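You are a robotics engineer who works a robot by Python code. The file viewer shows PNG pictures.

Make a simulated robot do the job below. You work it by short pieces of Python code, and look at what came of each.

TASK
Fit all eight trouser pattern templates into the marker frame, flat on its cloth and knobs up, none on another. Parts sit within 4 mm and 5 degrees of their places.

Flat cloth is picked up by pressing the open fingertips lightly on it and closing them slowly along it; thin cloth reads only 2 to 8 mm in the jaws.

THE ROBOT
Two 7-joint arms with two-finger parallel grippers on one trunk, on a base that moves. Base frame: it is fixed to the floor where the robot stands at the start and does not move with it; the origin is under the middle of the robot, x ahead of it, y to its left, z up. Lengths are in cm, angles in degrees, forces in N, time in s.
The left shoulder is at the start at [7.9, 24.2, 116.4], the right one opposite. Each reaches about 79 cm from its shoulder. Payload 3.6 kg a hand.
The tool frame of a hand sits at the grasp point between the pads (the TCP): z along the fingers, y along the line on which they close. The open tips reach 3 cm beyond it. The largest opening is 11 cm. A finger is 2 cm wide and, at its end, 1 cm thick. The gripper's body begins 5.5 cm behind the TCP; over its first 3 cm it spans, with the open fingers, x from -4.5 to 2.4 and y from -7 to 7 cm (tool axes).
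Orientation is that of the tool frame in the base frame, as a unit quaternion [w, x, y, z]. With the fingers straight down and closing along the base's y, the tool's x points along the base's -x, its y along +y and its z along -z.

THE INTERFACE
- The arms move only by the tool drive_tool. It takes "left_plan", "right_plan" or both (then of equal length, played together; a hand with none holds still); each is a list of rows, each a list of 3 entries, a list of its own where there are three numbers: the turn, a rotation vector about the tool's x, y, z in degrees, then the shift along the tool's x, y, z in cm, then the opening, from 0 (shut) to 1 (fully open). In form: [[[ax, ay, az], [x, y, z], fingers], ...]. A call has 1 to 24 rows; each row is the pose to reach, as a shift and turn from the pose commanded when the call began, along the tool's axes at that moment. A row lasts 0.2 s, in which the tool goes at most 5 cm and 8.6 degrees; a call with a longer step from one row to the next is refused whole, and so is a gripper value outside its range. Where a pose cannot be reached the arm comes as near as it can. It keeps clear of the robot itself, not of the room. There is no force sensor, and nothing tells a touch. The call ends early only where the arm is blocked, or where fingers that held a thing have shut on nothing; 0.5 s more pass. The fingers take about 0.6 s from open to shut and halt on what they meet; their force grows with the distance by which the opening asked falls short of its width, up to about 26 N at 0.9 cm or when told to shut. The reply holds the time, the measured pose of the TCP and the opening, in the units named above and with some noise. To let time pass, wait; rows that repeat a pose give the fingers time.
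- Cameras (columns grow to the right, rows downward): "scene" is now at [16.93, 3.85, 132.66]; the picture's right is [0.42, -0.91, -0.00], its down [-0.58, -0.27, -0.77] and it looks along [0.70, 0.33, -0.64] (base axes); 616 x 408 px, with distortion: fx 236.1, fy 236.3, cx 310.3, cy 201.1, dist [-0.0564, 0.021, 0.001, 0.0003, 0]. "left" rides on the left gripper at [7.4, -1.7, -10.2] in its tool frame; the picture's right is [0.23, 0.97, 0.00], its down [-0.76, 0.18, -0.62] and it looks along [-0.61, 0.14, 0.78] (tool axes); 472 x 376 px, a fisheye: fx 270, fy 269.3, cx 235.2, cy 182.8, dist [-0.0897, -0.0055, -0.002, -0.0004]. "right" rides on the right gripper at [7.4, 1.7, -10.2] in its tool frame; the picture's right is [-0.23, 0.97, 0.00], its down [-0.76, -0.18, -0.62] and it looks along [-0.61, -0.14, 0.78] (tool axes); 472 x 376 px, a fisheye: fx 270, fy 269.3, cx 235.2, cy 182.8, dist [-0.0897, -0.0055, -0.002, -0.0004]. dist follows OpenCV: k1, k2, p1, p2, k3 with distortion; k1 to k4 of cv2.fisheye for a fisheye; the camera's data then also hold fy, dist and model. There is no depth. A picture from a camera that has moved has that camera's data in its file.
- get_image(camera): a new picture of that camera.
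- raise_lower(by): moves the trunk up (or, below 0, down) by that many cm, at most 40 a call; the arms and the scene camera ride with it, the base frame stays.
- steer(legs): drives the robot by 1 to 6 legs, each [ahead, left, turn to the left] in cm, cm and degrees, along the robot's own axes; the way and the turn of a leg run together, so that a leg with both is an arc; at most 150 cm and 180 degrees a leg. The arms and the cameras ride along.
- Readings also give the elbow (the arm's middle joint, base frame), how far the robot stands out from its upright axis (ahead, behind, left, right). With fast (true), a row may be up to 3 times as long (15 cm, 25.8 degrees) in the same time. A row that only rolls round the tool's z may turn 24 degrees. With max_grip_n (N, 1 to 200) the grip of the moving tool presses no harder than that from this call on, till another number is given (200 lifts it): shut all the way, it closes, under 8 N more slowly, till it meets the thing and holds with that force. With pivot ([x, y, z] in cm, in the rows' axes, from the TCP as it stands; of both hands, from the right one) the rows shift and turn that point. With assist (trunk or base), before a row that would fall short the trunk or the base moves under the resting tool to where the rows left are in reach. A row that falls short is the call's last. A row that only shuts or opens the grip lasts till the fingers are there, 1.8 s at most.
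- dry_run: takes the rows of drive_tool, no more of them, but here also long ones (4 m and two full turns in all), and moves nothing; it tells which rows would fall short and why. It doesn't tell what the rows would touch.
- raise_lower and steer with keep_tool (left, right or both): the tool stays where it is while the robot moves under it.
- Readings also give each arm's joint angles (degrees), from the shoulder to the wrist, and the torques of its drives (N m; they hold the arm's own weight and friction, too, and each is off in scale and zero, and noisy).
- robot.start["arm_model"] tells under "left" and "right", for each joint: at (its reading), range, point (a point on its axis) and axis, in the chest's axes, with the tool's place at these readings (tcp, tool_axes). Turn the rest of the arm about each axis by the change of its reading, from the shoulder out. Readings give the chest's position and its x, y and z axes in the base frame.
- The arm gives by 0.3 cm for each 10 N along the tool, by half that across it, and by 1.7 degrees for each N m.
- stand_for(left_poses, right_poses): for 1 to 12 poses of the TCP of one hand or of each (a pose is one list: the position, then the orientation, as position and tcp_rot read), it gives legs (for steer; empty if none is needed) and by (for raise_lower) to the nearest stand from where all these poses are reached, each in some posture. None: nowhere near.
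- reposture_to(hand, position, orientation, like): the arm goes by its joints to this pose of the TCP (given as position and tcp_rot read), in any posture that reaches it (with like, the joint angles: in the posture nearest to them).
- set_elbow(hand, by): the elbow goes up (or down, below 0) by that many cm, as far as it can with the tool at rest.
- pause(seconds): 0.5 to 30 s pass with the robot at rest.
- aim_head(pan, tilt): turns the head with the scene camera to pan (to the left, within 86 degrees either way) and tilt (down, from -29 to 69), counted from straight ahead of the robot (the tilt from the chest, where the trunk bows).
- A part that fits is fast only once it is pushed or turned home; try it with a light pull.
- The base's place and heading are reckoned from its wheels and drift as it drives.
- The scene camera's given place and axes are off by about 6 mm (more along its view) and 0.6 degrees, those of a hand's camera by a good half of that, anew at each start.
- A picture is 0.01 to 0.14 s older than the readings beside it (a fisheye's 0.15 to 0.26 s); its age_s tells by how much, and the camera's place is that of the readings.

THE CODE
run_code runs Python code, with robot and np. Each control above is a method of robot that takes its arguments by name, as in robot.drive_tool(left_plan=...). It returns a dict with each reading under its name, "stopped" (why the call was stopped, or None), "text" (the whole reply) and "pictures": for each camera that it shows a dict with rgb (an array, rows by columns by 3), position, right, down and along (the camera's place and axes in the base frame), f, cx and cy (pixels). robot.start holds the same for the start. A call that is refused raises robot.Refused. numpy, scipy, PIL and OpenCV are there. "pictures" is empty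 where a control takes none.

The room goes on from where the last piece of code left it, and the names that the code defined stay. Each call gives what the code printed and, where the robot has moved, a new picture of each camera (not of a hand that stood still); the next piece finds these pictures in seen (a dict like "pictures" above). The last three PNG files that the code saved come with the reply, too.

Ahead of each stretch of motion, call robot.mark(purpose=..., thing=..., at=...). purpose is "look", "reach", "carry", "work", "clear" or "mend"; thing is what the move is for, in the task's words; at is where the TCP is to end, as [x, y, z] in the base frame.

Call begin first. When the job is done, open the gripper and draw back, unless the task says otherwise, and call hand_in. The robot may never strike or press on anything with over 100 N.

Request:
begin()

```text
The code runs in /workdir/runs/start0.
t: 0.0
left_position: [37.88, 40.56, 118.55]
left_tcp_rot: [0.002, -0.001, 1.0, 0.001]
left_gripper_width: 10.99
left_joint angles: [11.4, 125.8, 12.6, 108.1, 163.9, -110.5, 57.9]
left_joint torques: [8.46, 6.8, 5.34, -3.88, -0.04, -0.05, 0.06]
left_elbow: [10.11, 48.94, 135.24]
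right_position: [41.13, -2.4, 116.75]
right_tcp_rot: [-0.001, 0.0, 1.0, 0.0]
right_gripper_width: 11.0
right_joint angles: [131.7, 16.8, -92.1, 97.2, -96.2, 114.2, -137.0]
right_joint torques: [14.94, 2.22, 6.45, -1.99, -0.02, 0.02, -0.02]
right_elbow: [34.28, -30.27, 132.51]
trunk travel left (down, up): [-28.1, 48.3]
robot x, y, heading: [0.03, -0.23, 0.1]
stands out: [47.0, 30.0, 56.8, 35.9]
chest position: [6.05, -0.01, 116.75]
chest axes: [[0.9861, 0.0, -0.166], [0.0, 1.0, -0.0002], [0.166, 0.0002, 0.9861]]
head pan, tilt: [25.1, 39.7]
at 0 s; pictures: scene, right, left
```

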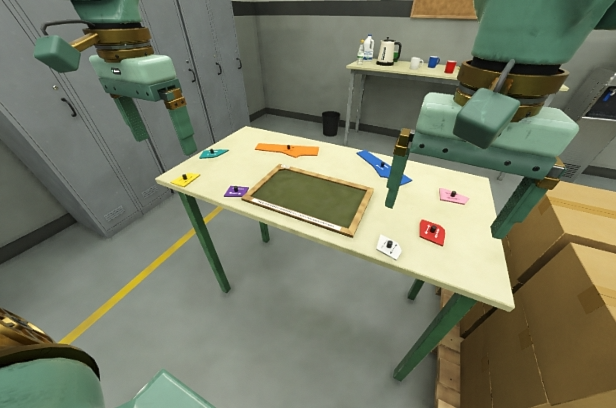

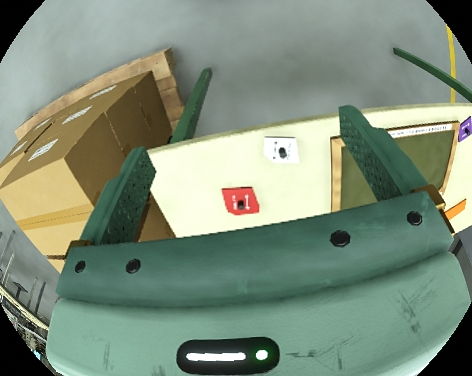

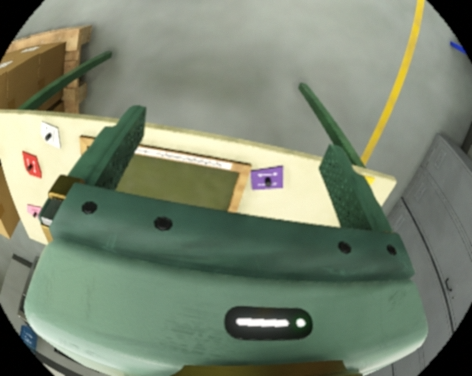

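```python
import cv2, json
from PIL import Image
print(robot.start.keys())
for k,p in robot.start['pictures'].items():
    print(k,{a:(b if a!='rgb' else b.shape) for a,b in p.items()})
print(json.dumps(robot.start['arm_model'],default=lambda x:np.array(x).tolist()))
p=robot.start['pictures']['scene']
im=Image.fromarray(p['rgb']).crop((140,110,530,320)).resize((1560,840),Image.BICUBIC); im.save('s.png')
```

```text
dict_keys(['stopped', 'text', 't', 'left_position', 'left_tcp_rot', 'left_gripper_width', 'left_joint angles', 'left_joint torques', 'left_elbow', 'right_position', 'right_tcp_rot', 'right_gripper_width', 'right_joint angles', 'right_joint torques', 'right_elbow', 'trunk travel left (down, up)', 'robot x, y, heading', 'stands out', 'chest position', 'chest axes', 'head pan, tilt', 'pictures', 'arm_model'])
scene {'position': array([ 16.93,   3.85, 132.66]), 'right': array([ 4.237e-01, -9.058e-01, -1.000e-04]), 'down': array([-0.5791, -0.2708, -0.769 ]), 'along': array([ 0.6965,  0.3259, -0.6393]), 'f': 236.1, 'cx': 310.3, 'cy': 201.1, 'fy': 236.3, 'dist': array([-0.0564,  0.021 ,  0.001 ,  0.0003,  0.    ]), 'model': 'radial', 'age_s': 0.031, 'rgb': (408, 616, 3)}
right {'position': array([ 33.81,  -0.78, 126.96]), 'right': array([ 0.2263,  0.9741, -0.0011]), 'down': array([ 0.763 , -0.1765,  0.6219]), 'along': array([ 0.6056, -0.1415, -0.7831]), 'f': 270.0, 'cx': 235.2, 'cy': 182.8, 'fy': 269.3, 'dist': array([-0.0897, -0.0055, -0.002 , -0.0004]), 'model': 'fisheye', 'age_s': 0.248, 'rgb': (376, 472, 3)}
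left {'position': array([ 30.41,  38.8 , 128.67]), 'right': array([-0.2321,  0.9727, -0.0014]), 'down': array([0.757 , 0.1816, 0.6277]), 'along': array([ 0.6108,  0.1446, -0.7785]), 'f': 270.0, 'cx': 235.2, 'cy': 182.8, 'fy': 269.3, 'dist': array([-0.0897, -0.0055, -0.002 , -0.0004]), 'model': 'fisheye', 'age_s': 0.166, 'rgb': (376, 472, 3)}
{"left": {"at": [11.41, 125.77, 12.59, 108.11, 163.86, -110.45, 57.93], "range": [[-66.0, 170.0], [-23.0, 147.0], [-147.0, 147.0], [2.0, 144.0], [-164.0, 164.0], [-164.0, 164.0], [-172.0, 172.0]], "point": [[1.94, 17.35, 0.02], [1.94, 24.15, 0.02], [0.85, 31.75, 5.39], [1.01, 49.09, 18.97], [9.93, 47.79, 22.46], [27.79, 40.47, 25.8], [28.73, 40.49, 20.39]], "axis": [[0.0, -1.0, -0.0002], [0.9801, 0.0, 0.1983], [0.1159, -0.8113, -0.573], [0.3707, 0.5706, -0.7328], [-0.9119, 0.3733, -0.1706], [-0.8069, -0.4639, 0.3657], [-0.1722, -0.0021, 0.9851]], "slides": [false, false, false, false, false, false, false], "tcp": [31.06, 40.51, 7.09], "tool_axes": [[-0.9851, -0.0042, -0.1722], [-0.0045, 1.0, 0.0014], [0.1722, 0.0021, -0.9851]]}, "right": {"at": [131.67, 16.81, -92.11, 97.25, -96.25, 114.22, -136.96], "range": [[-66.0, 170.0], [-23.0, 147.0], [-147.0, 147.0], [2.0, 144.0], [-164.0, 164.0], [-164.0, 164.0], [-172.0, 172.0]], "point": [[1.94, -17.39, 0.02], [1.94, -24.19, 0.02], [8.63, -26.9, 5.97], [24.94, -30.42, 20.36], [28.46, -21.83, 23.03], [31.36, -2.53, 24.66], [32.27, -2.53, 19.24]], "axis": [[0.0, -1.0, -0.0002], [0.6652, 0.0001, -0.7467], [0.7148, -0.2892, 0.6367], [-0.6568, 0.035, 0.7533], [0.1481, 0.9855, 0.0833], [-0.5005, 0.6327, -0.5909], [0.1654, 0.0002, -0.9862]], "slides": [false, false, false, false, false, false, false], "tcp": [34.51, -2.52, 5.92], "tool_axes": [[-0.9862, -0.0005, -0.1654], [-0.0005, 1.0, 0.0001],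 [0.1654, 0.0002, -0.9862]]}}
at 0 s; pictures: s.png
```

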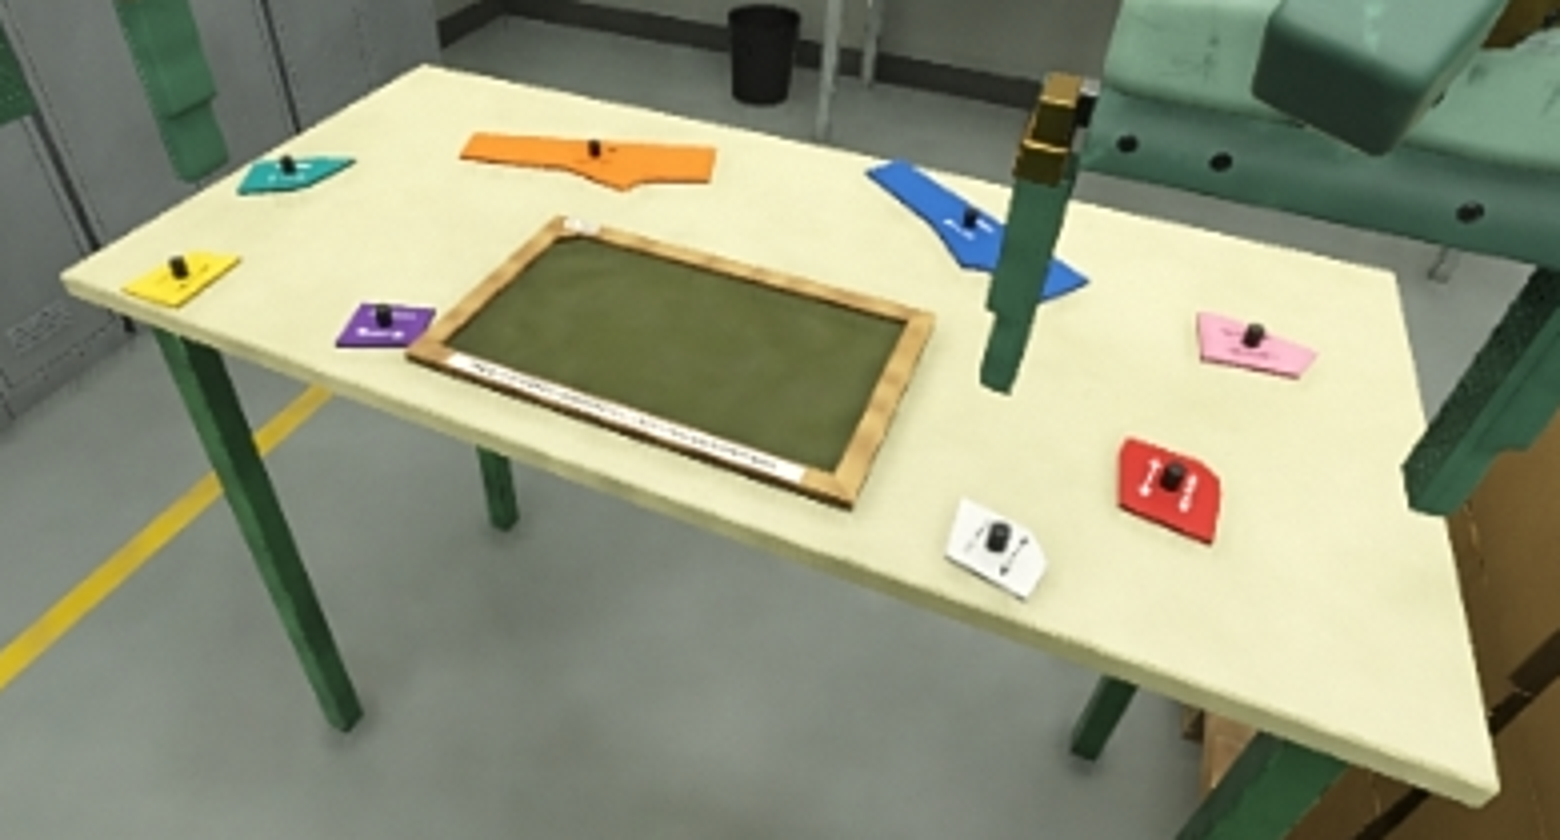

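```python
from scipy.spatial.transform import Rotation as Rot
def getim(cam,n=1):
    ps=[robot.get_image(camera=cam) for i in range(n)]
    p=dict(ps[-1]['pictures'][cam])
    p['rgb']=np.mean([q['pictures'][cam]['rgb'].astype(np.float32) for q in ps],0)
    for k in ['position','right','down','along']:
        p[k]=np.mean([q['pictures'][cam][k] for q in ps],0)
    p['rd']={k:v for k,v in ps[-1].items() if k!='pictures'}
    return p
def camR(p):
    R=np.array([p['right'],p['down'],p['along']]).T
    u,s,vt=np.linalg.svd(R); return u@vt
def proj(p,P):
    P=np.asarray(P,float); X=(P-p['position'])@camR(p)
    x=X[...,0]/X[...,2]; y=X[...,1]/X[...,2]; d=p['dist']
    if p['model']=='fisheye':
        r=np.hypot(X[...,0],X[...,1])+1e-12; th=np.arctan2(r,X[...,2])
        td=th*(1+d[0]*th**2+d[1]*th**4+d[2]*th**6+d[3]*th**8)
        xd=X[...,0]/r*td; yd=X[...,1]/r*td
    else:
        r2=x*x+y*y; k=1+d[0]*r2+d[1]*r2**2+d[4]*r2**3
        xd=x*k+2*d[2]*x*y+d[3]*(r2+2*x*x); yd=y*k+d[2]*(r2+2*y*y)+2*d[3]*x*y
    return np.stack([p['f']*xd+p['cx'],p['fy']*yd+p['cy']],-1)
def ray(p,uv):
    uv=np.asarray(uv,float).reshape(-1,1,2)
    K=np.array([[p['f'],0,p['cx']],[0,p['fy'],p['cy']],[0,0,1]])
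    if p['model']=='fisheye': n=cv2.fisheye.undistortPoints(uv,K,np.array(p['dist'],float))
    else: n=cv2.undistortPointsIter(uv,K,np.array(p['dist'],float),None,None,(3,100,1e-9))
    n=n.reshape(-1,2); v=np.c_[n,np.ones(len(n))]@camR(p).T
    return v/np.linalg.norm(v,axis=1,keepdims=True)
def onz(p,uv,z):
    v=ray(p,uv); t=(z-p['position'][2])/v[:,2]
    return p['position']+v*t[:,None]
def tri(obs):
    A=np.zeros((3,3));b=np.zeros(3)
    for p,uv in obs:
        v=ray(p,uv)[0]; M=np.eye(3)-np.outer(v,v); A+=M;b+=M@p['position']
    X=np.linalg.solve(A,b)
    return X,[np.round(proj(p,X)-uv,1) for p,uv in obs]
def ortho(p,x0,x1,y0,y1,z,s=20):
    # picture: up = +x, left = +y
    xs=x1-(np.arange(int((x1-x0)*s))+.5)/s; ys=y1-(np.arange(int((y1-y0)*s))+.5)/s
    X,Y=np.meshgrid(xs,ys,indexing='ij')
    uv=proj(p,np.stack([X,Y,np.full_like(X,z)],-1)).astype(np.float32)
    return cv2.remap(p['rgb'].astype(np.float32),uv[...,0],uv[...,1],cv2.INTER_CUBIC)
def save(a,name): Image.fromarray(np.clip(a,0,255).astype(np.uint8)).save(name)
def crop(p,box,s,name=None):
    a=p['rgb'][box[1]:box[3],box[0]:box[2]].astype(np.float32)
    a=cv2.resize(a,None,fx=s,fy=s,interpolation=cv2.INTER_CUBIC)
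    if name: save(a,name)
    return a
S0=getim('scene',8);L0=getim('left',8);R0=getim('right',8)
print(S0['rd'])
crop(R0,(200,90,472,240),5,'r.png');crop(L0,(0,90,410,260),4,'l.png')
```

```text
{'stopped': None, 'text': 'taken', 'taken': ''}
at 0 s; pictures: r.png, l.png
```

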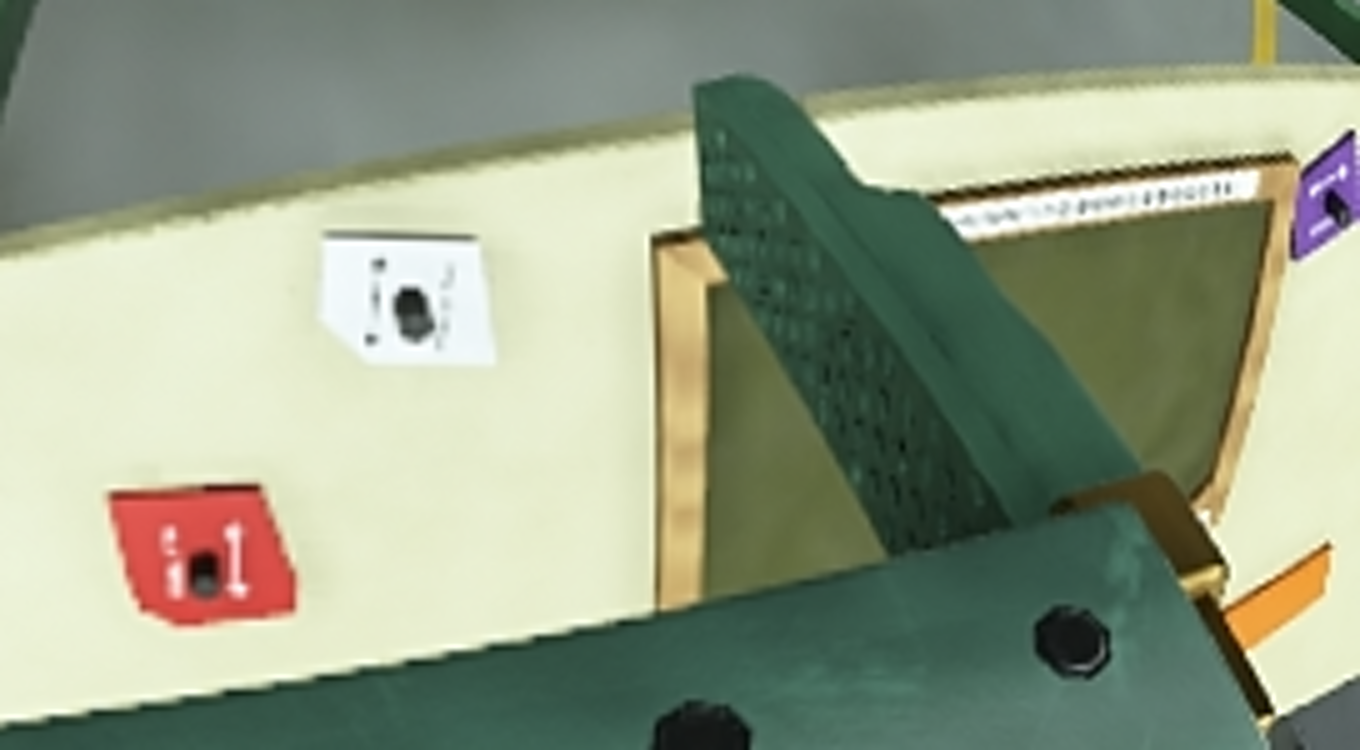

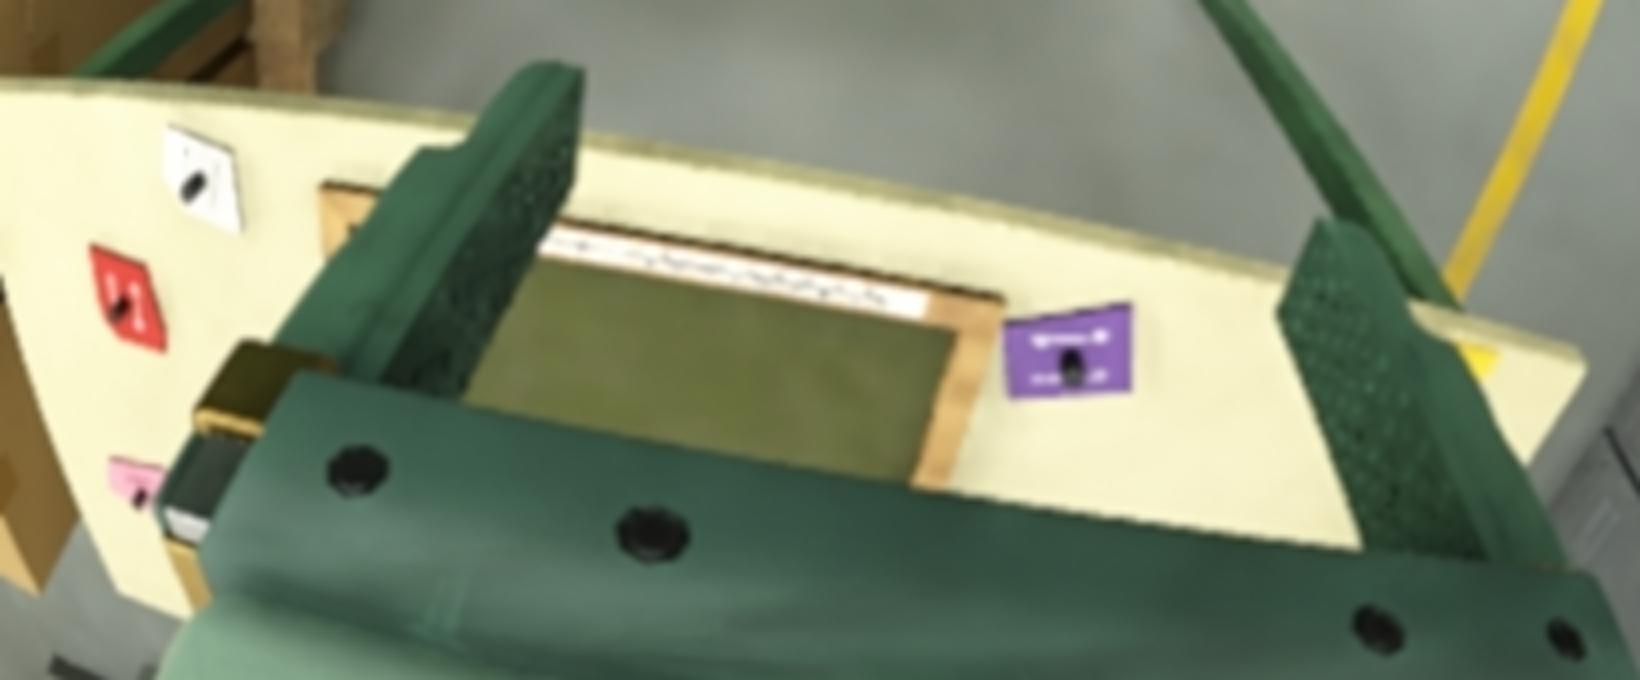

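```python
def cs(u,v): return np.array([140+(u+.5)/4-.5,110+(v+.5)/4-.5])
def cr(u,v): return np.array([200+(u+.5)/5-.5,90+(v+.5)/5-.5])
def cl(u,v): return np.array([(u+.5)/4-.5,90+(v+.5)/4-.5])
print('white knob',tri([(S0,cs(998,536)),(R0,cr(413,313)),(L0,cl(193,185))]))
print('red knob',tri([(S0,cs(1172,476)),(R0,cr(204,574)),(L0,cl(120,307))]))
print('purple knob',tri([(S0,cs(383,315)),(R0,cr(1338,207)),(L0,cl(1072,367))]))
print('frame nl',tri([(S0,cs(407,350)),(R0,cr(1297,160)),(L0,cl(1003,300))]))
print('frame nr',tri([(S0,cs(855,500)),(R0,cr(655,243)),(L0,cl(320,188))]))
o=ortho(S0,35,115,-40,100,75,10);save(o,'o.png')
```

```text
white knob (array([60.89269607,  1.96836758, 85.64276321]), [array([0.5, 1.3]), array([1.5, 0.5]), array([-0.3,  0.5])])
red knob (array([71.91763267, -8.23567454, 85.34120165]), [array([1.1, 0.7]), array([ 1.5, -0.3]), array([-0.1,  0.4])])
purple knob (array([62.24284766, 52.80211482, 86.31785281]), [array([-1.5,  1. ]), array([-0.2,  0.4]), array([-1.4,  1.7])])
frame nl (array([59.53950395, 48.38024771, 85.86650355]), [array([-1.7,  1.6]), array([-0. ,  0.6]), array([-1.7,  2.4])])
frame nr (array([60.22580289, 11.51167506, 85.07539455]), [array([-0.5,  1.8]), array([1. , 1.5]), array([-0.6,  0.7])])
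at 0 s; pictures: o.png
```

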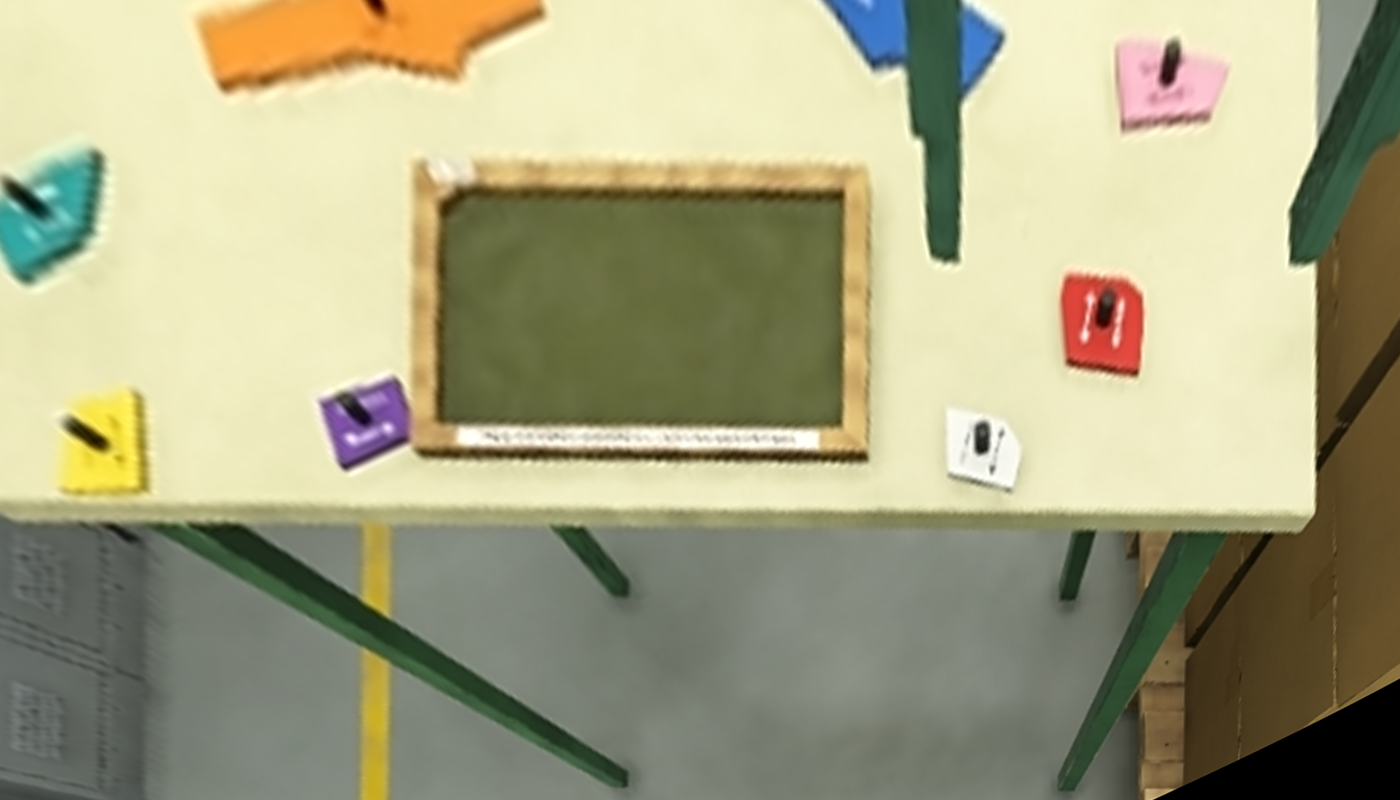

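```python
o=ortho(S0,45,125,-35,100,84.5,12);save(o,'o.png')
```

```text
at 0 s; pictures: o.png
```

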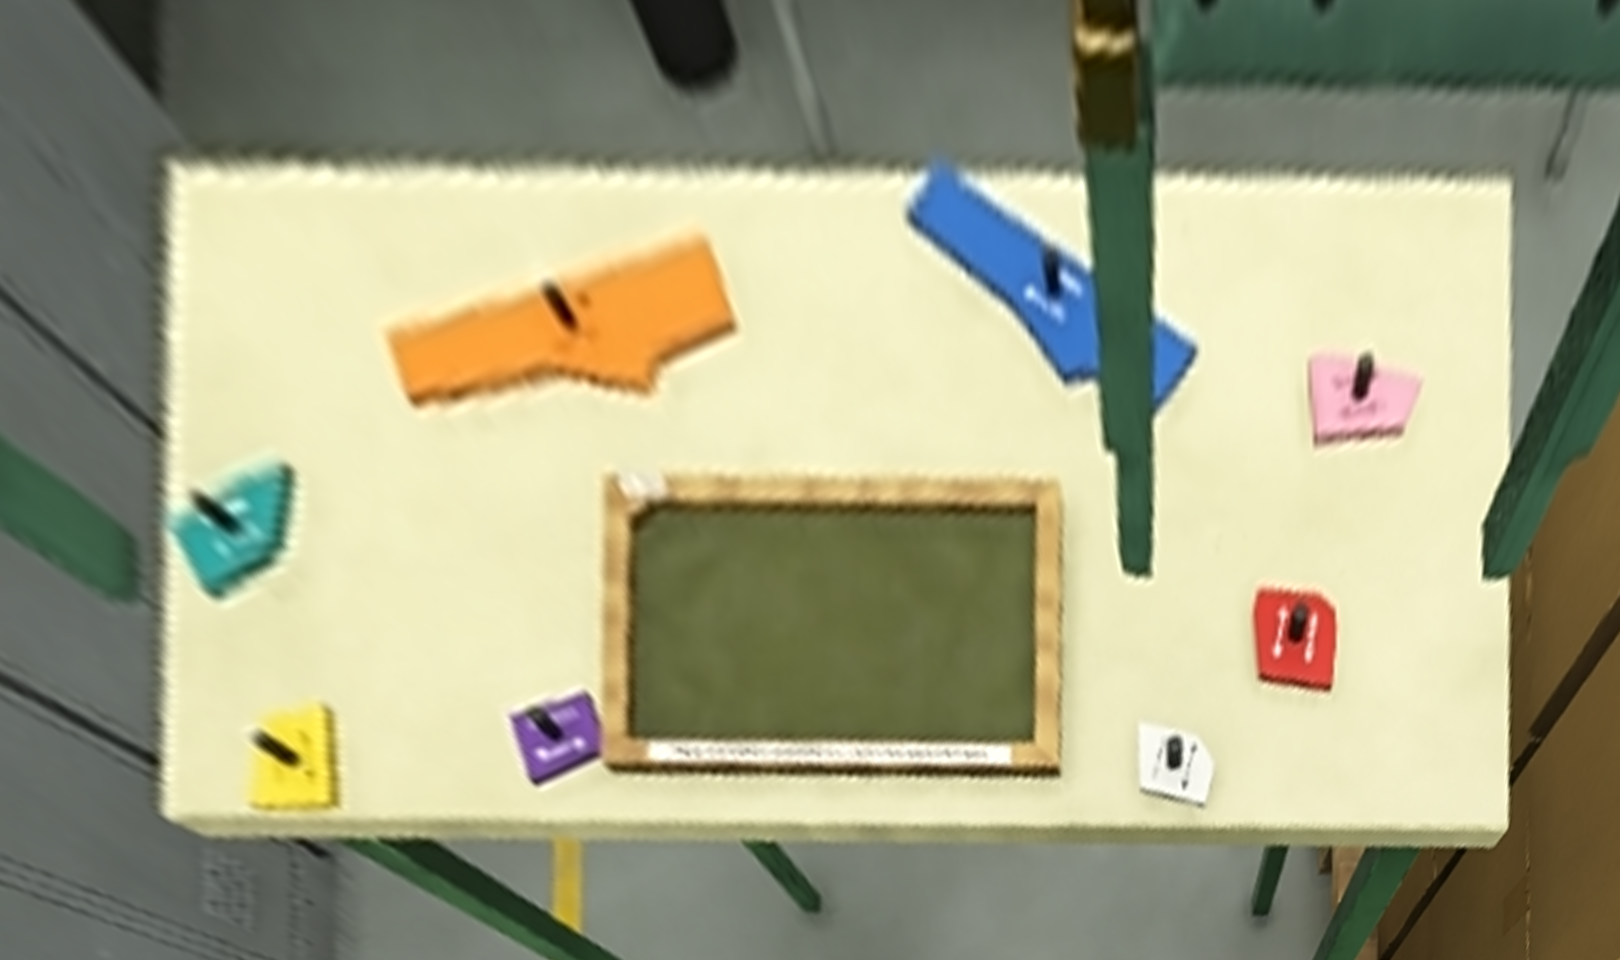

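```python
def Rdown(yaw):  # yaw: turn about base z of the default fingers-down pose
    return Rot.from_euler('z',yaw,degrees=True)*Rot.from_quat([0,1,0,0])
def q4(R):
    q=R.as_quat(); return [float(q[3]),float(q[0]),float(q[1]),float(q[2])]
def pose(x,y,z,yaw): return [float(x),float(y),float(z)]+q4(Rdown(yaw))
def sf(l=None,r=None):
    kw={}
    if l: kw['left_poses']=[pose(*a) for a in l]
    if r: kw['right_poses']=[pose(*a) for a in r]
    return robot.stand_for(**kw)['text']
print(sf(l=[(98,52.5,88,0)]))
print(sf(r=[(100.5,12.5,88,0)]))
print(sf(l=[(98,52.5,88,0),(81,80,88,0),(61,76,88,0),(64,54,88,0),(67,30,88,0)],r=[(100.5,12.5,88,0),(92,-13.5,88,0),(72,-8,88,0),(61,2,88,0),(67,30,88,0)]))
for z in [10,20,30,40,50,60,70,80]: print(z,onz(S0,[[163,370],[215,407],[125,405]],z).round(1).tolist())
```

```text
legs: [[45.0, 15.0, 0.0]]
by: 0.0
legs: [[45.0, 15.0, 0.0], [0.0, 0.0, 15.0]]
by: 0.0
legs: None
by: None
10 [[16.4, 76.1, 10.0], [16.7, 46.3, 10.0], [1.5, 79.8, 10.0]]
20 [[16.5, 70.2, 20.0], [16.7, 42.8, 20.0], [2.8, 73.7, 20.0]]
30 [[16.5, 64.3, 30.0], [16.8, 39.4, 30.0], [4.1, 67.5, 30.0]]
40 [[16.5, 58.4, 40.0], [16.8, 35.9, 40.0], [5.3, 61.3, 40.0]]
50 [[16.6, 52.5, 50.0], [16.8, 32.4, 50.0], [6.6, 55.1, 50.0]]
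60 [[16.6, 46.6, 60.0], [16.8, 29.0, 60.0], [7.8, 48.9, 60.0]]
70 [[16.7, 40.8, 70.0], [16.8, 25.5, 70.0], [9.1, 42.7, 70.0]]
80 [[16.7, 34.9, 80.0], [16.8, 22.1, 80.0], [10.3, 36.5, 80.0]]
at 0 s; pictures: scene
```

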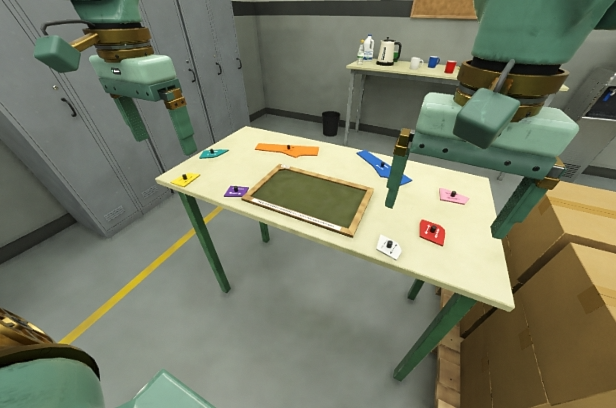

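```python
robot.mark(purpose="look",thing="marker frame and templates",at=[41.1,-2.4,116.8])
r=robot.aim_head(pan=0,tilt=55); print(r['text']); last=r
```

```text
t: 1.3
left_position: [37.92, 40.56, 118.56]
left_tcp_rot: [0.002, -0.001, 1.0, 0.001]
left_gripper_width: 10.99
left_joint angles: [11.3, 125.8, 12.6, 108.0, 163.9, -110.4, 57.9]
left_joint torques: [8.64, 6.87, 5.32, -3.83, -0.03, -0.02, 0.07]
left_elbow: [10.11, 48.94, 135.24]
right_position: [41.14, -2.39, 116.77]
right_tcp_rot: [-0.001, 0.0, 1.0, 0.0]
right_gripper_width: 11.0
right_joint angles: [131.7, 16.8, -92.1, 97.2, -96.2, 114.3, -137.0]
right_joint torques: [14.96, 2.05, 6.37, -2.02, -0.03, 0.04, -0.04]
right_elbow: [34.28, -30.27, 132.51]
trunk travel left (down, up): [-28.1, 48.3]
robot x, y, heading: [0.03, -0.23, 0.1]
stands out: [47.0, 30.0, 56.8, 35.9]
chest position: [6.05, -0.01, 116.75]
chest axes: [[0.9861, 0.0, -0.1659], [0.0, 1.0, -0.0002], [0.1659, 0.0002, 0.9861]]
head pan, tilt: [0.1, 55.0]
at 1 s; pictures: scene
```

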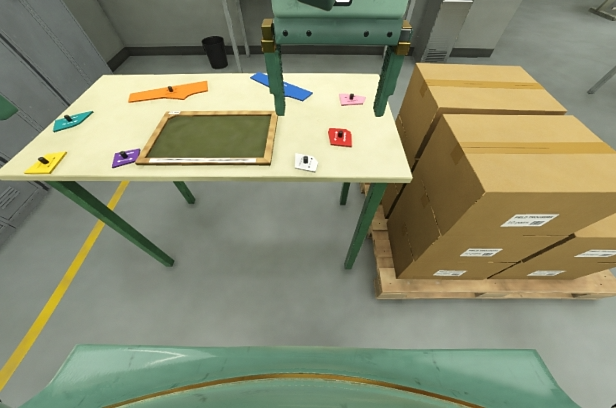

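```python
S1=getim('scene',8)
print({k:v for k,v in S1.items() if k not in('rgb','rd')})
for z in [0,20,40,84,110,120]: print(z,onz(S1,[[310,347],[78,345],[535,349]],z).round(1).tolist())
print('legs',onz(S1,[[171,266],[348,269],[192,203],[343,204],[378,298]],0).round(1))
print('edge',onz(S1,[[10,177],[200,178],[410,179]],84).round(1))
o=ortho(S1,45,125,-35,100,84.5,12);save(o,'o.png')
AM=robot.start['arm_model']
def fk(side,q):
    m=AM[side]; R=np.eye(3); t=np.zeros(3); pts=[];axs=[]
    for i in range(7):
        a=np.array(m['axis'][i]);a=a/np.linalg.norm(a); p=np.array(m['point'][i])
        pts.append(R@p+t);axs.append(R@a)
        Ri=cv2.Rodrigues(a*np.radians(q[i]-m['at'][i]))[0]
        t=t+R@(p-Ri@p); R=R@Ri
    return R@np.array(m['tcp'])+t, R@np.array(m['tool_axes']).T, np.array(pts),np.array(axs)
Rc=np.array(last['chest axes']).T; pc=np.array(last['chest position'])
for s in ['left','right']:
    p,R,pts,axs=fk(s,last[s+'_joint angles']); print(Rc@p+pc,(Rc@R).round(3),(pts@Rc.T+pc).round(1))
```

```text
{'position': array([1.6370e+01, 3.0000e-02, 1.3037e+02]), 'right': array([ 1.5e-03, -1.0e+00,  2.0e-04]), 'down': array([-0.8196, -0.0014, -0.5729]), 'along': array([ 5.729e-01,  8.000e-04, -8.196e-01]), 'f': 236.1, 'cx': 310.3, 'cy': 201.1, 'fy': 236.3, 'dist': array([-0.0564,  0.021 ,  0.001 ,  0.0003,  0.    ]), 'model': 'radial', 'age_s': 0.052}
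0 [[22.8, 0.2, 0.0], [22.4, 112.8, 0.0], [21.1, -108.0, 0.0]]
20 [[21.8, 0.2, 20.0], [21.4, 95.5, 20.0], [20.4, -91.5, 20.0]]
40 [[20.8, 0.1, 40.0], [20.5, 78.2, 40.0], [19.7, -74.9, 40.0]]
84 [[18.7, 0.1, 84.0], [18.5, 40.2, 84.0], [18.1, -38.4, 84.0]]
110 [[17.4, 0.1, 110.0], [17.3, 17.7, 110.0], [17.1, -16.9, 110.0]]
120 [[16.9, 0.0, 120.0], [16.8, 9.0, 120.0], [16.7, -8.6, 120.0]]
legs [[ 61.9  80.2   0. ]
 [ 60.9 -21.2   0. ]
 [105.8  80.5   0. ]
 [105.2 -21.7   0. ]
 [ 45.1 -35.7   0. ]]
edge [[ 56.7  80.8  84. ]
 [ 56.1  28.8  84. ]
 [ 55.8 -25.8  84. ]]
[ 37.8936356   40.50716653 118.57023008] [[-1.    -0.006  0.006]
 [-0.006  1.     0.001]
 [-0.006  0.001 -1.   ]] [[  8.   17.3 116.4]
 [  8.   24.1 116.4]
 [  7.8  31.7 121.9]
 [ 10.2  49.1 135.3]
 [ 19.6  47.8 137.2]
 [ 37.8  40.5 137.6]
 [ 37.8  40.5 132.1]]
[ 41.04514124  -2.53204213 116.89601732] [[-1.    -0.    -0.002]
 [-0.     1.    -0.   ]
 [ 0.002 -0.    -1.   ]] [[  8.  -17.4 116.5]
 [  8.  -24.2 116.5]
 [ 15.5 -26.9 121.2]
 [ 34.  -30.4 132.7]
 [ 37.9 -21.8 134.8]
 [ 41.1  -2.5 135.9]
 [ 41.1  -2.5 130.4]]
at 1 s; pictures: o.png
```

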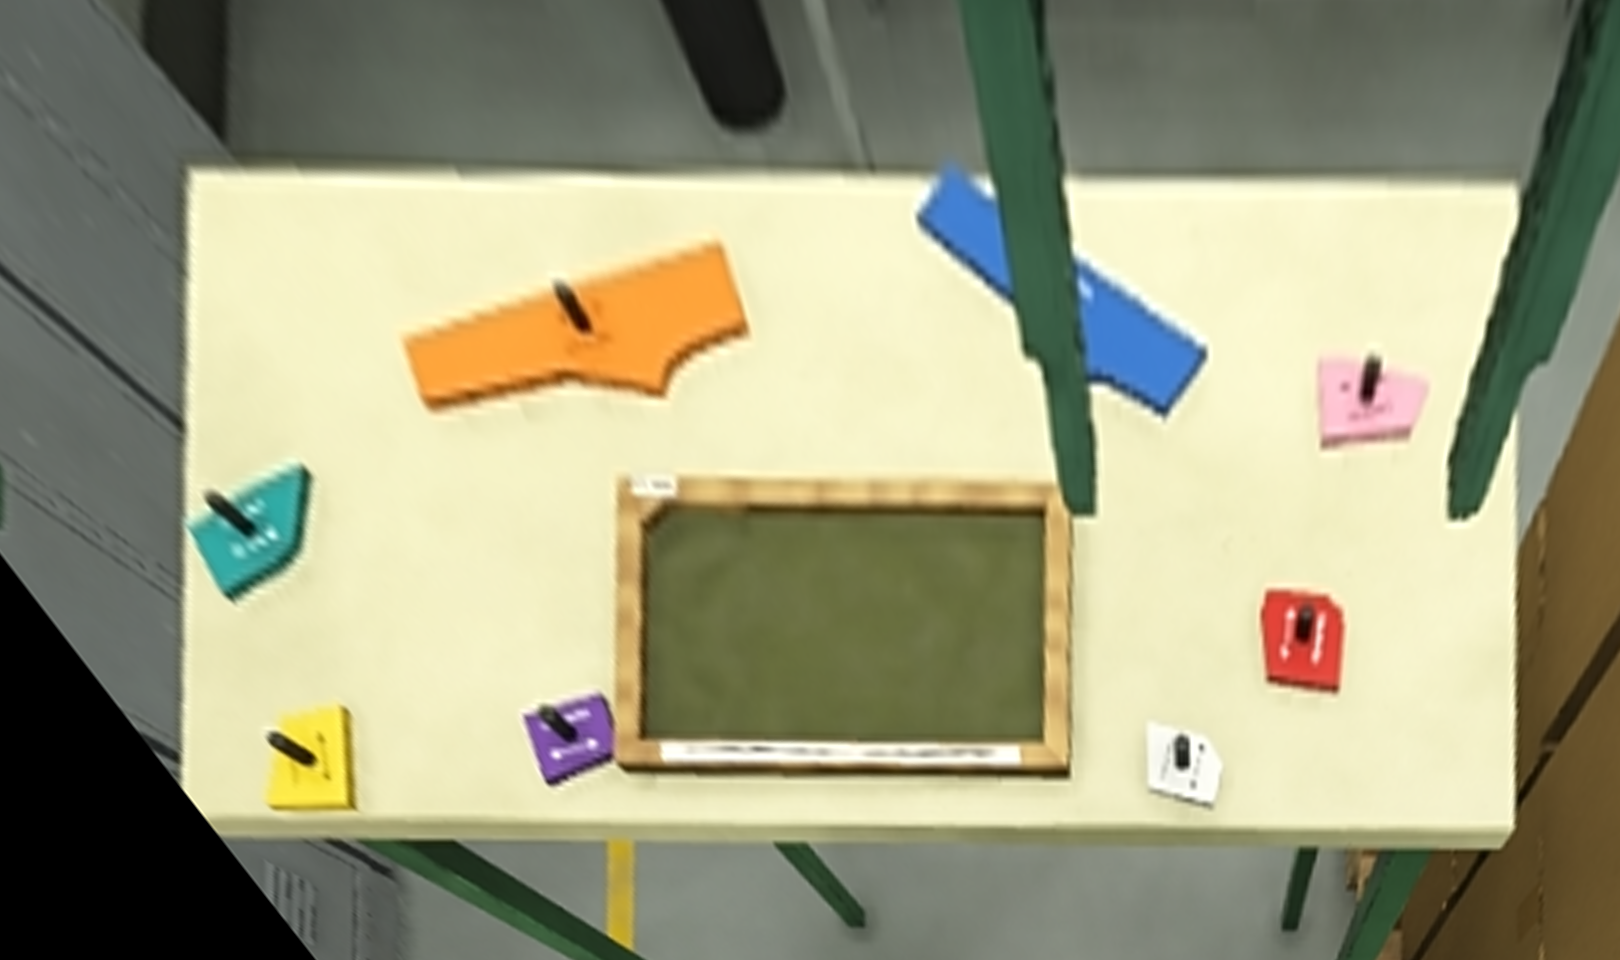

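```python
robot.mark(purpose="reach",thing="trouser pattern templates",at=[75.4,26.8,116.8])
r=robot.steer(legs=[[34.3,29.2,0]]); print(r['text']); last=r
S2=getim('scene',10)
o=ortho(S2,50,115,-30,90,84.5,14);save(o,'o.png')
```

```text
t: 6.0
left_position: [72.05, 69.95, 118.6]
left_tcp_rot: [0.002, 0.0, 1.0, 0.001]
left_gripper_width: 10.99
left_joint angles: [11.3, 125.8, 12.6, 108.0, 163.9, -110.4, 57.9]
left_joint torques: [8.77, 6.7, 5.27, -3.69, -0.1, 0.01, 0.07]
left_elbow: [44.37, 78.39, 135.61]
right_position: [75.25, 26.87, 116.84]
right_tcp_rot: [-0.001, 0.001, 1.0, 0.0]
right_gripper_width: 11.0
right_joint angles: [131.7, 16.8, -92.1, 97.2, -96.2, 114.3, -137.0]
right_joint torques: [14.79, 2.57, 6.51, -1.99, -0.04, -0.04, 0.01]
right_elbow: [68.26, -1.06, 132.69]
trunk travel left (down, up): [-28.1, 48.3]
robot x, y, heading: [34.29, 29.68, -0.4]
stands out: [47.0, 32.0, 56.8, 35.9]
chest position: [40.16, 29.59, 116.74]
chest axes: [[0.9862, -0.0021, -0.1656], [0.0021, 1.0, -0.0001], [0.1656, -0.0003, 0.9862]]
head pan, tilt: [0.1, 55.0]
at 6 s; pictures: scene, right, left, o.png
```

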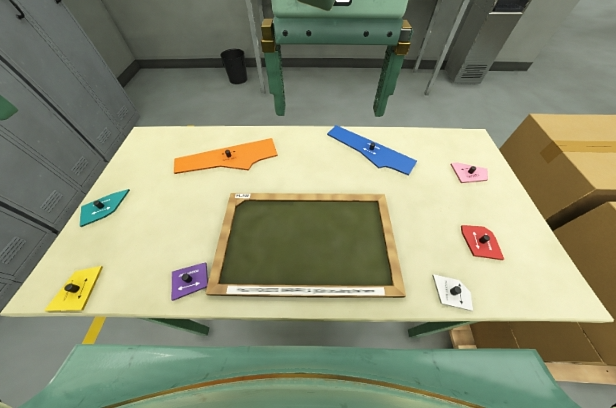

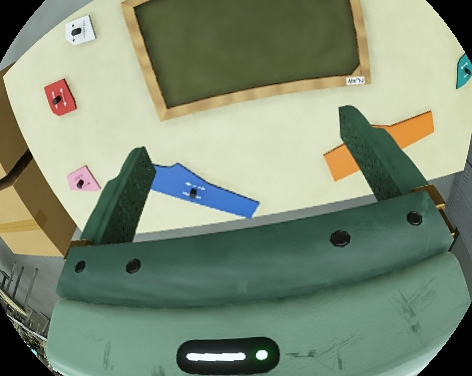

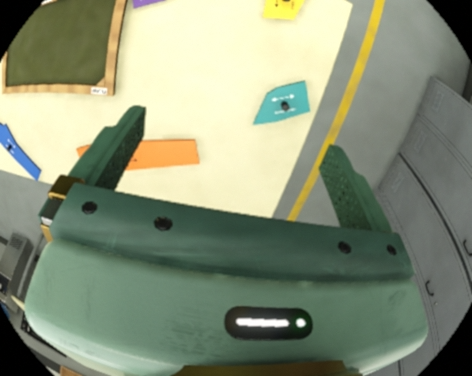

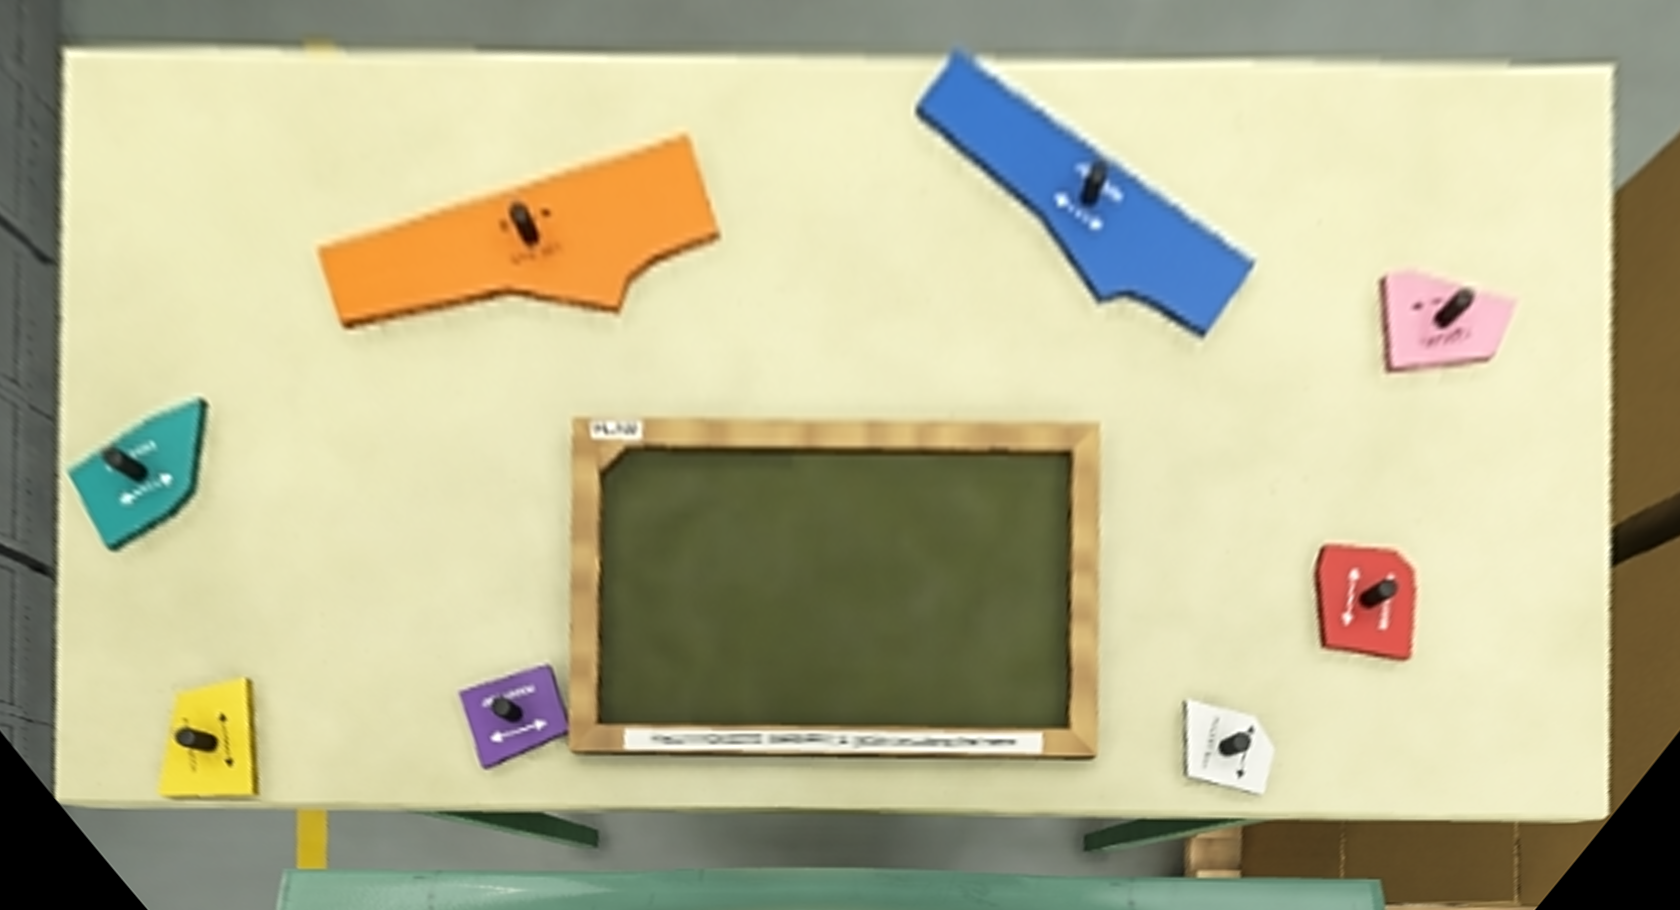

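```python
L2=getim('left',10);R2=getim('right',10)
print({k:v for k,v in S2.items() if k not in('rgb','rd')})
save(ortho(S2,59,65,10,50,85,40),'lab.png')
C={'orange':(98,52),'blue':(101,12),'pink':(92.3,-13),'red':(72,-7.7),'white':(61.5,2.3),'purple':(63.8,53.3),'yellow':(62,75),'teal':(81,80)}
tiles=[]
for n in ['teal','yellow','purple','pink','red','white']:
    x,y=C[n]; tiles.append(ortho(S2,x-7,x+7,y-7,y+7,84.5,36))
save(np.vstack([np.hstack(tiles[:3]),np.hstack(tiles[3:])]),'t.png')
save(ortho(R2,50,115,-30,90,84.5,14),'o.png')
```

```text
{'position': array([ 50.52,  29.49, 130.37]), 'right': array([-7.e-04, -1.e+00,  1.e-04]), 'down': array([-8.195e-01,  6.000e-04, -5.731e-01]), 'along': array([ 5.731e-01, -5.000e-04, -8.195e-01]), 'f': 236.1, 'cx': 310.3, 'cy': 201.1, 'fy': 236.3, 'dist': array([-0.0564,  0.021 ,  0.001 ,  0.0003,  0.    ]), 'model': 'radial', 'age_s': 0.04}
at 6 s; pictures: lab.png, t.png, o.png
```

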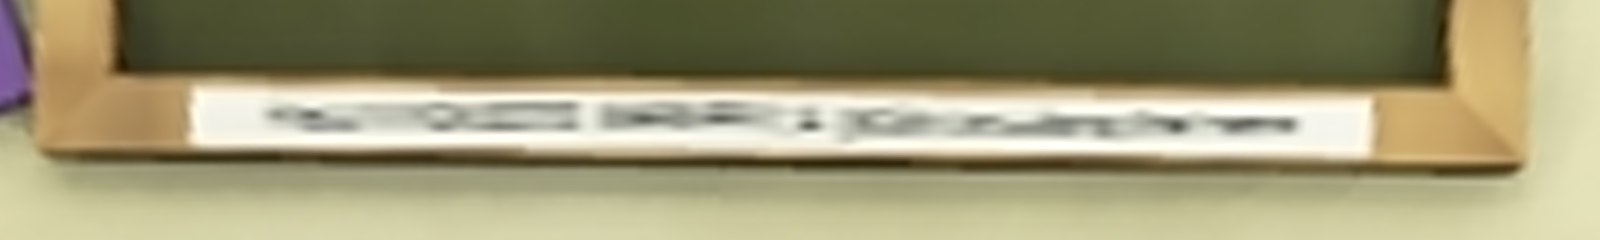

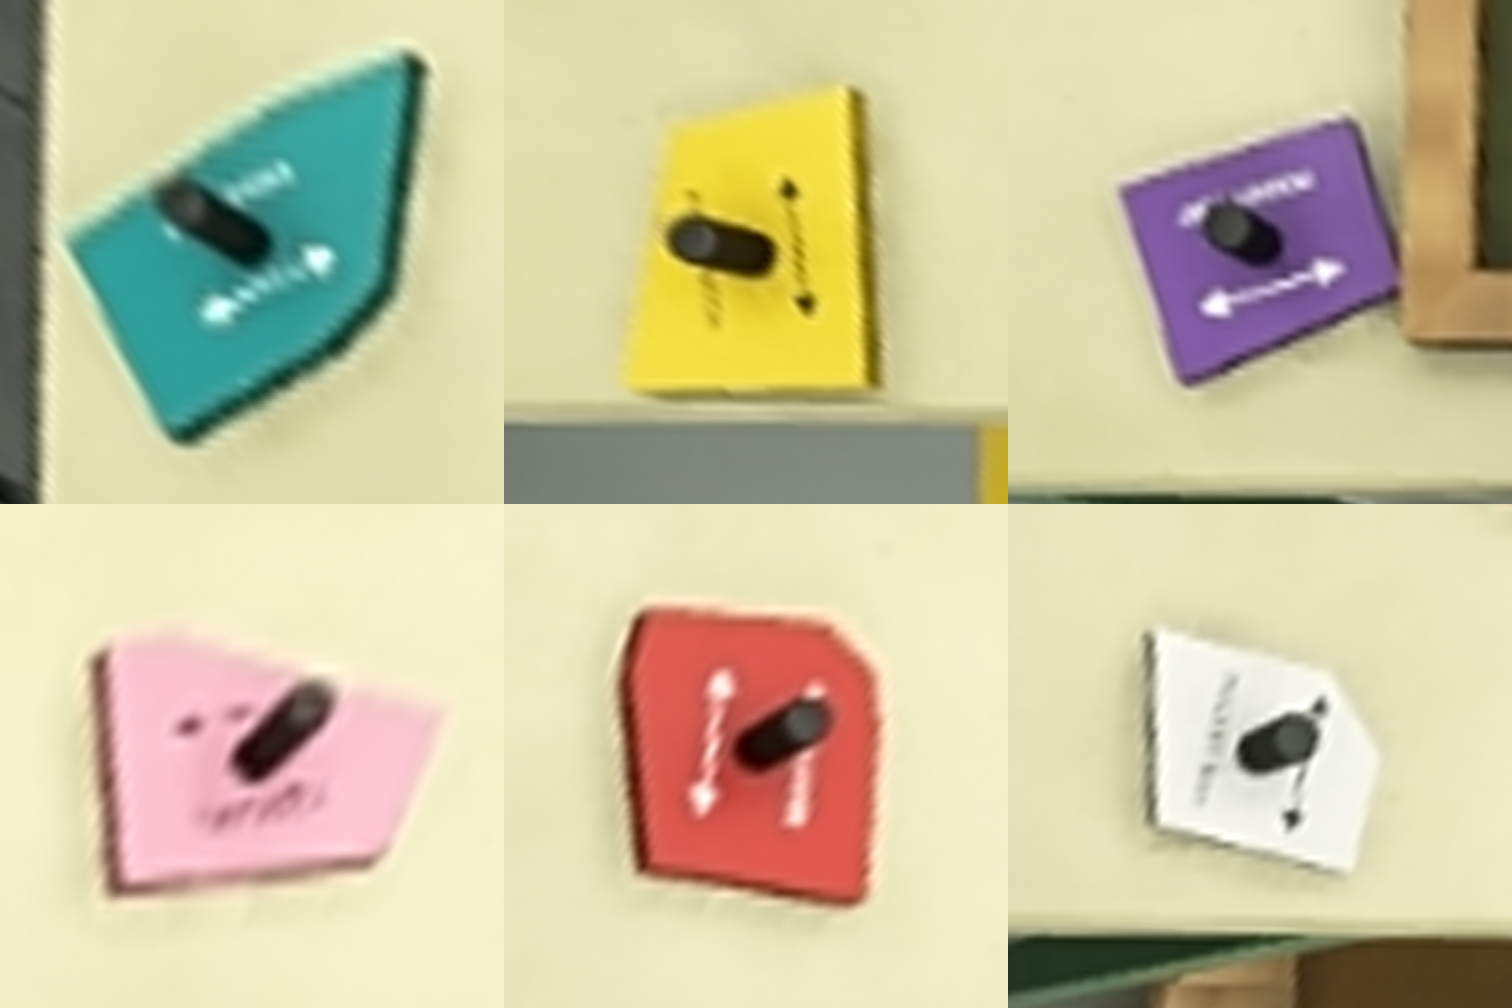

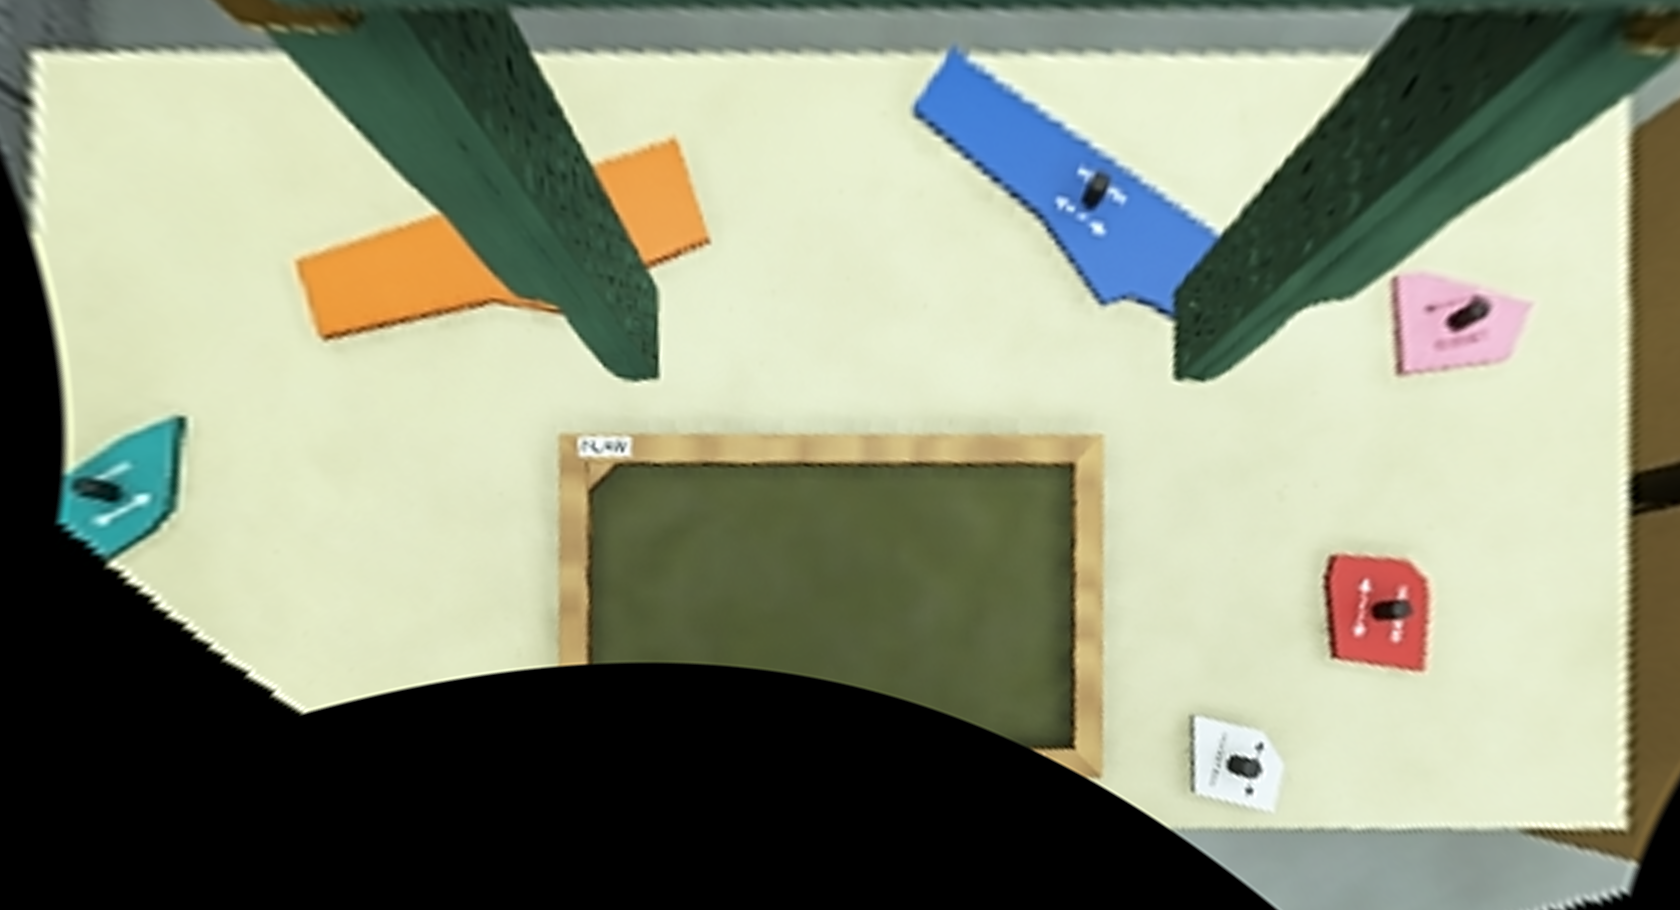

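```python
save(ortho(S2,89,108,36,70,84.5,40),'a.png')
save(ortho(S2,89,114,-2,27,84.5,40),'b.png')
save(ortho(S2,59,87,9,52,84.5,36),'c.png')
```

```text
at 6 s; pictures: a.png, b.png, c.png
```

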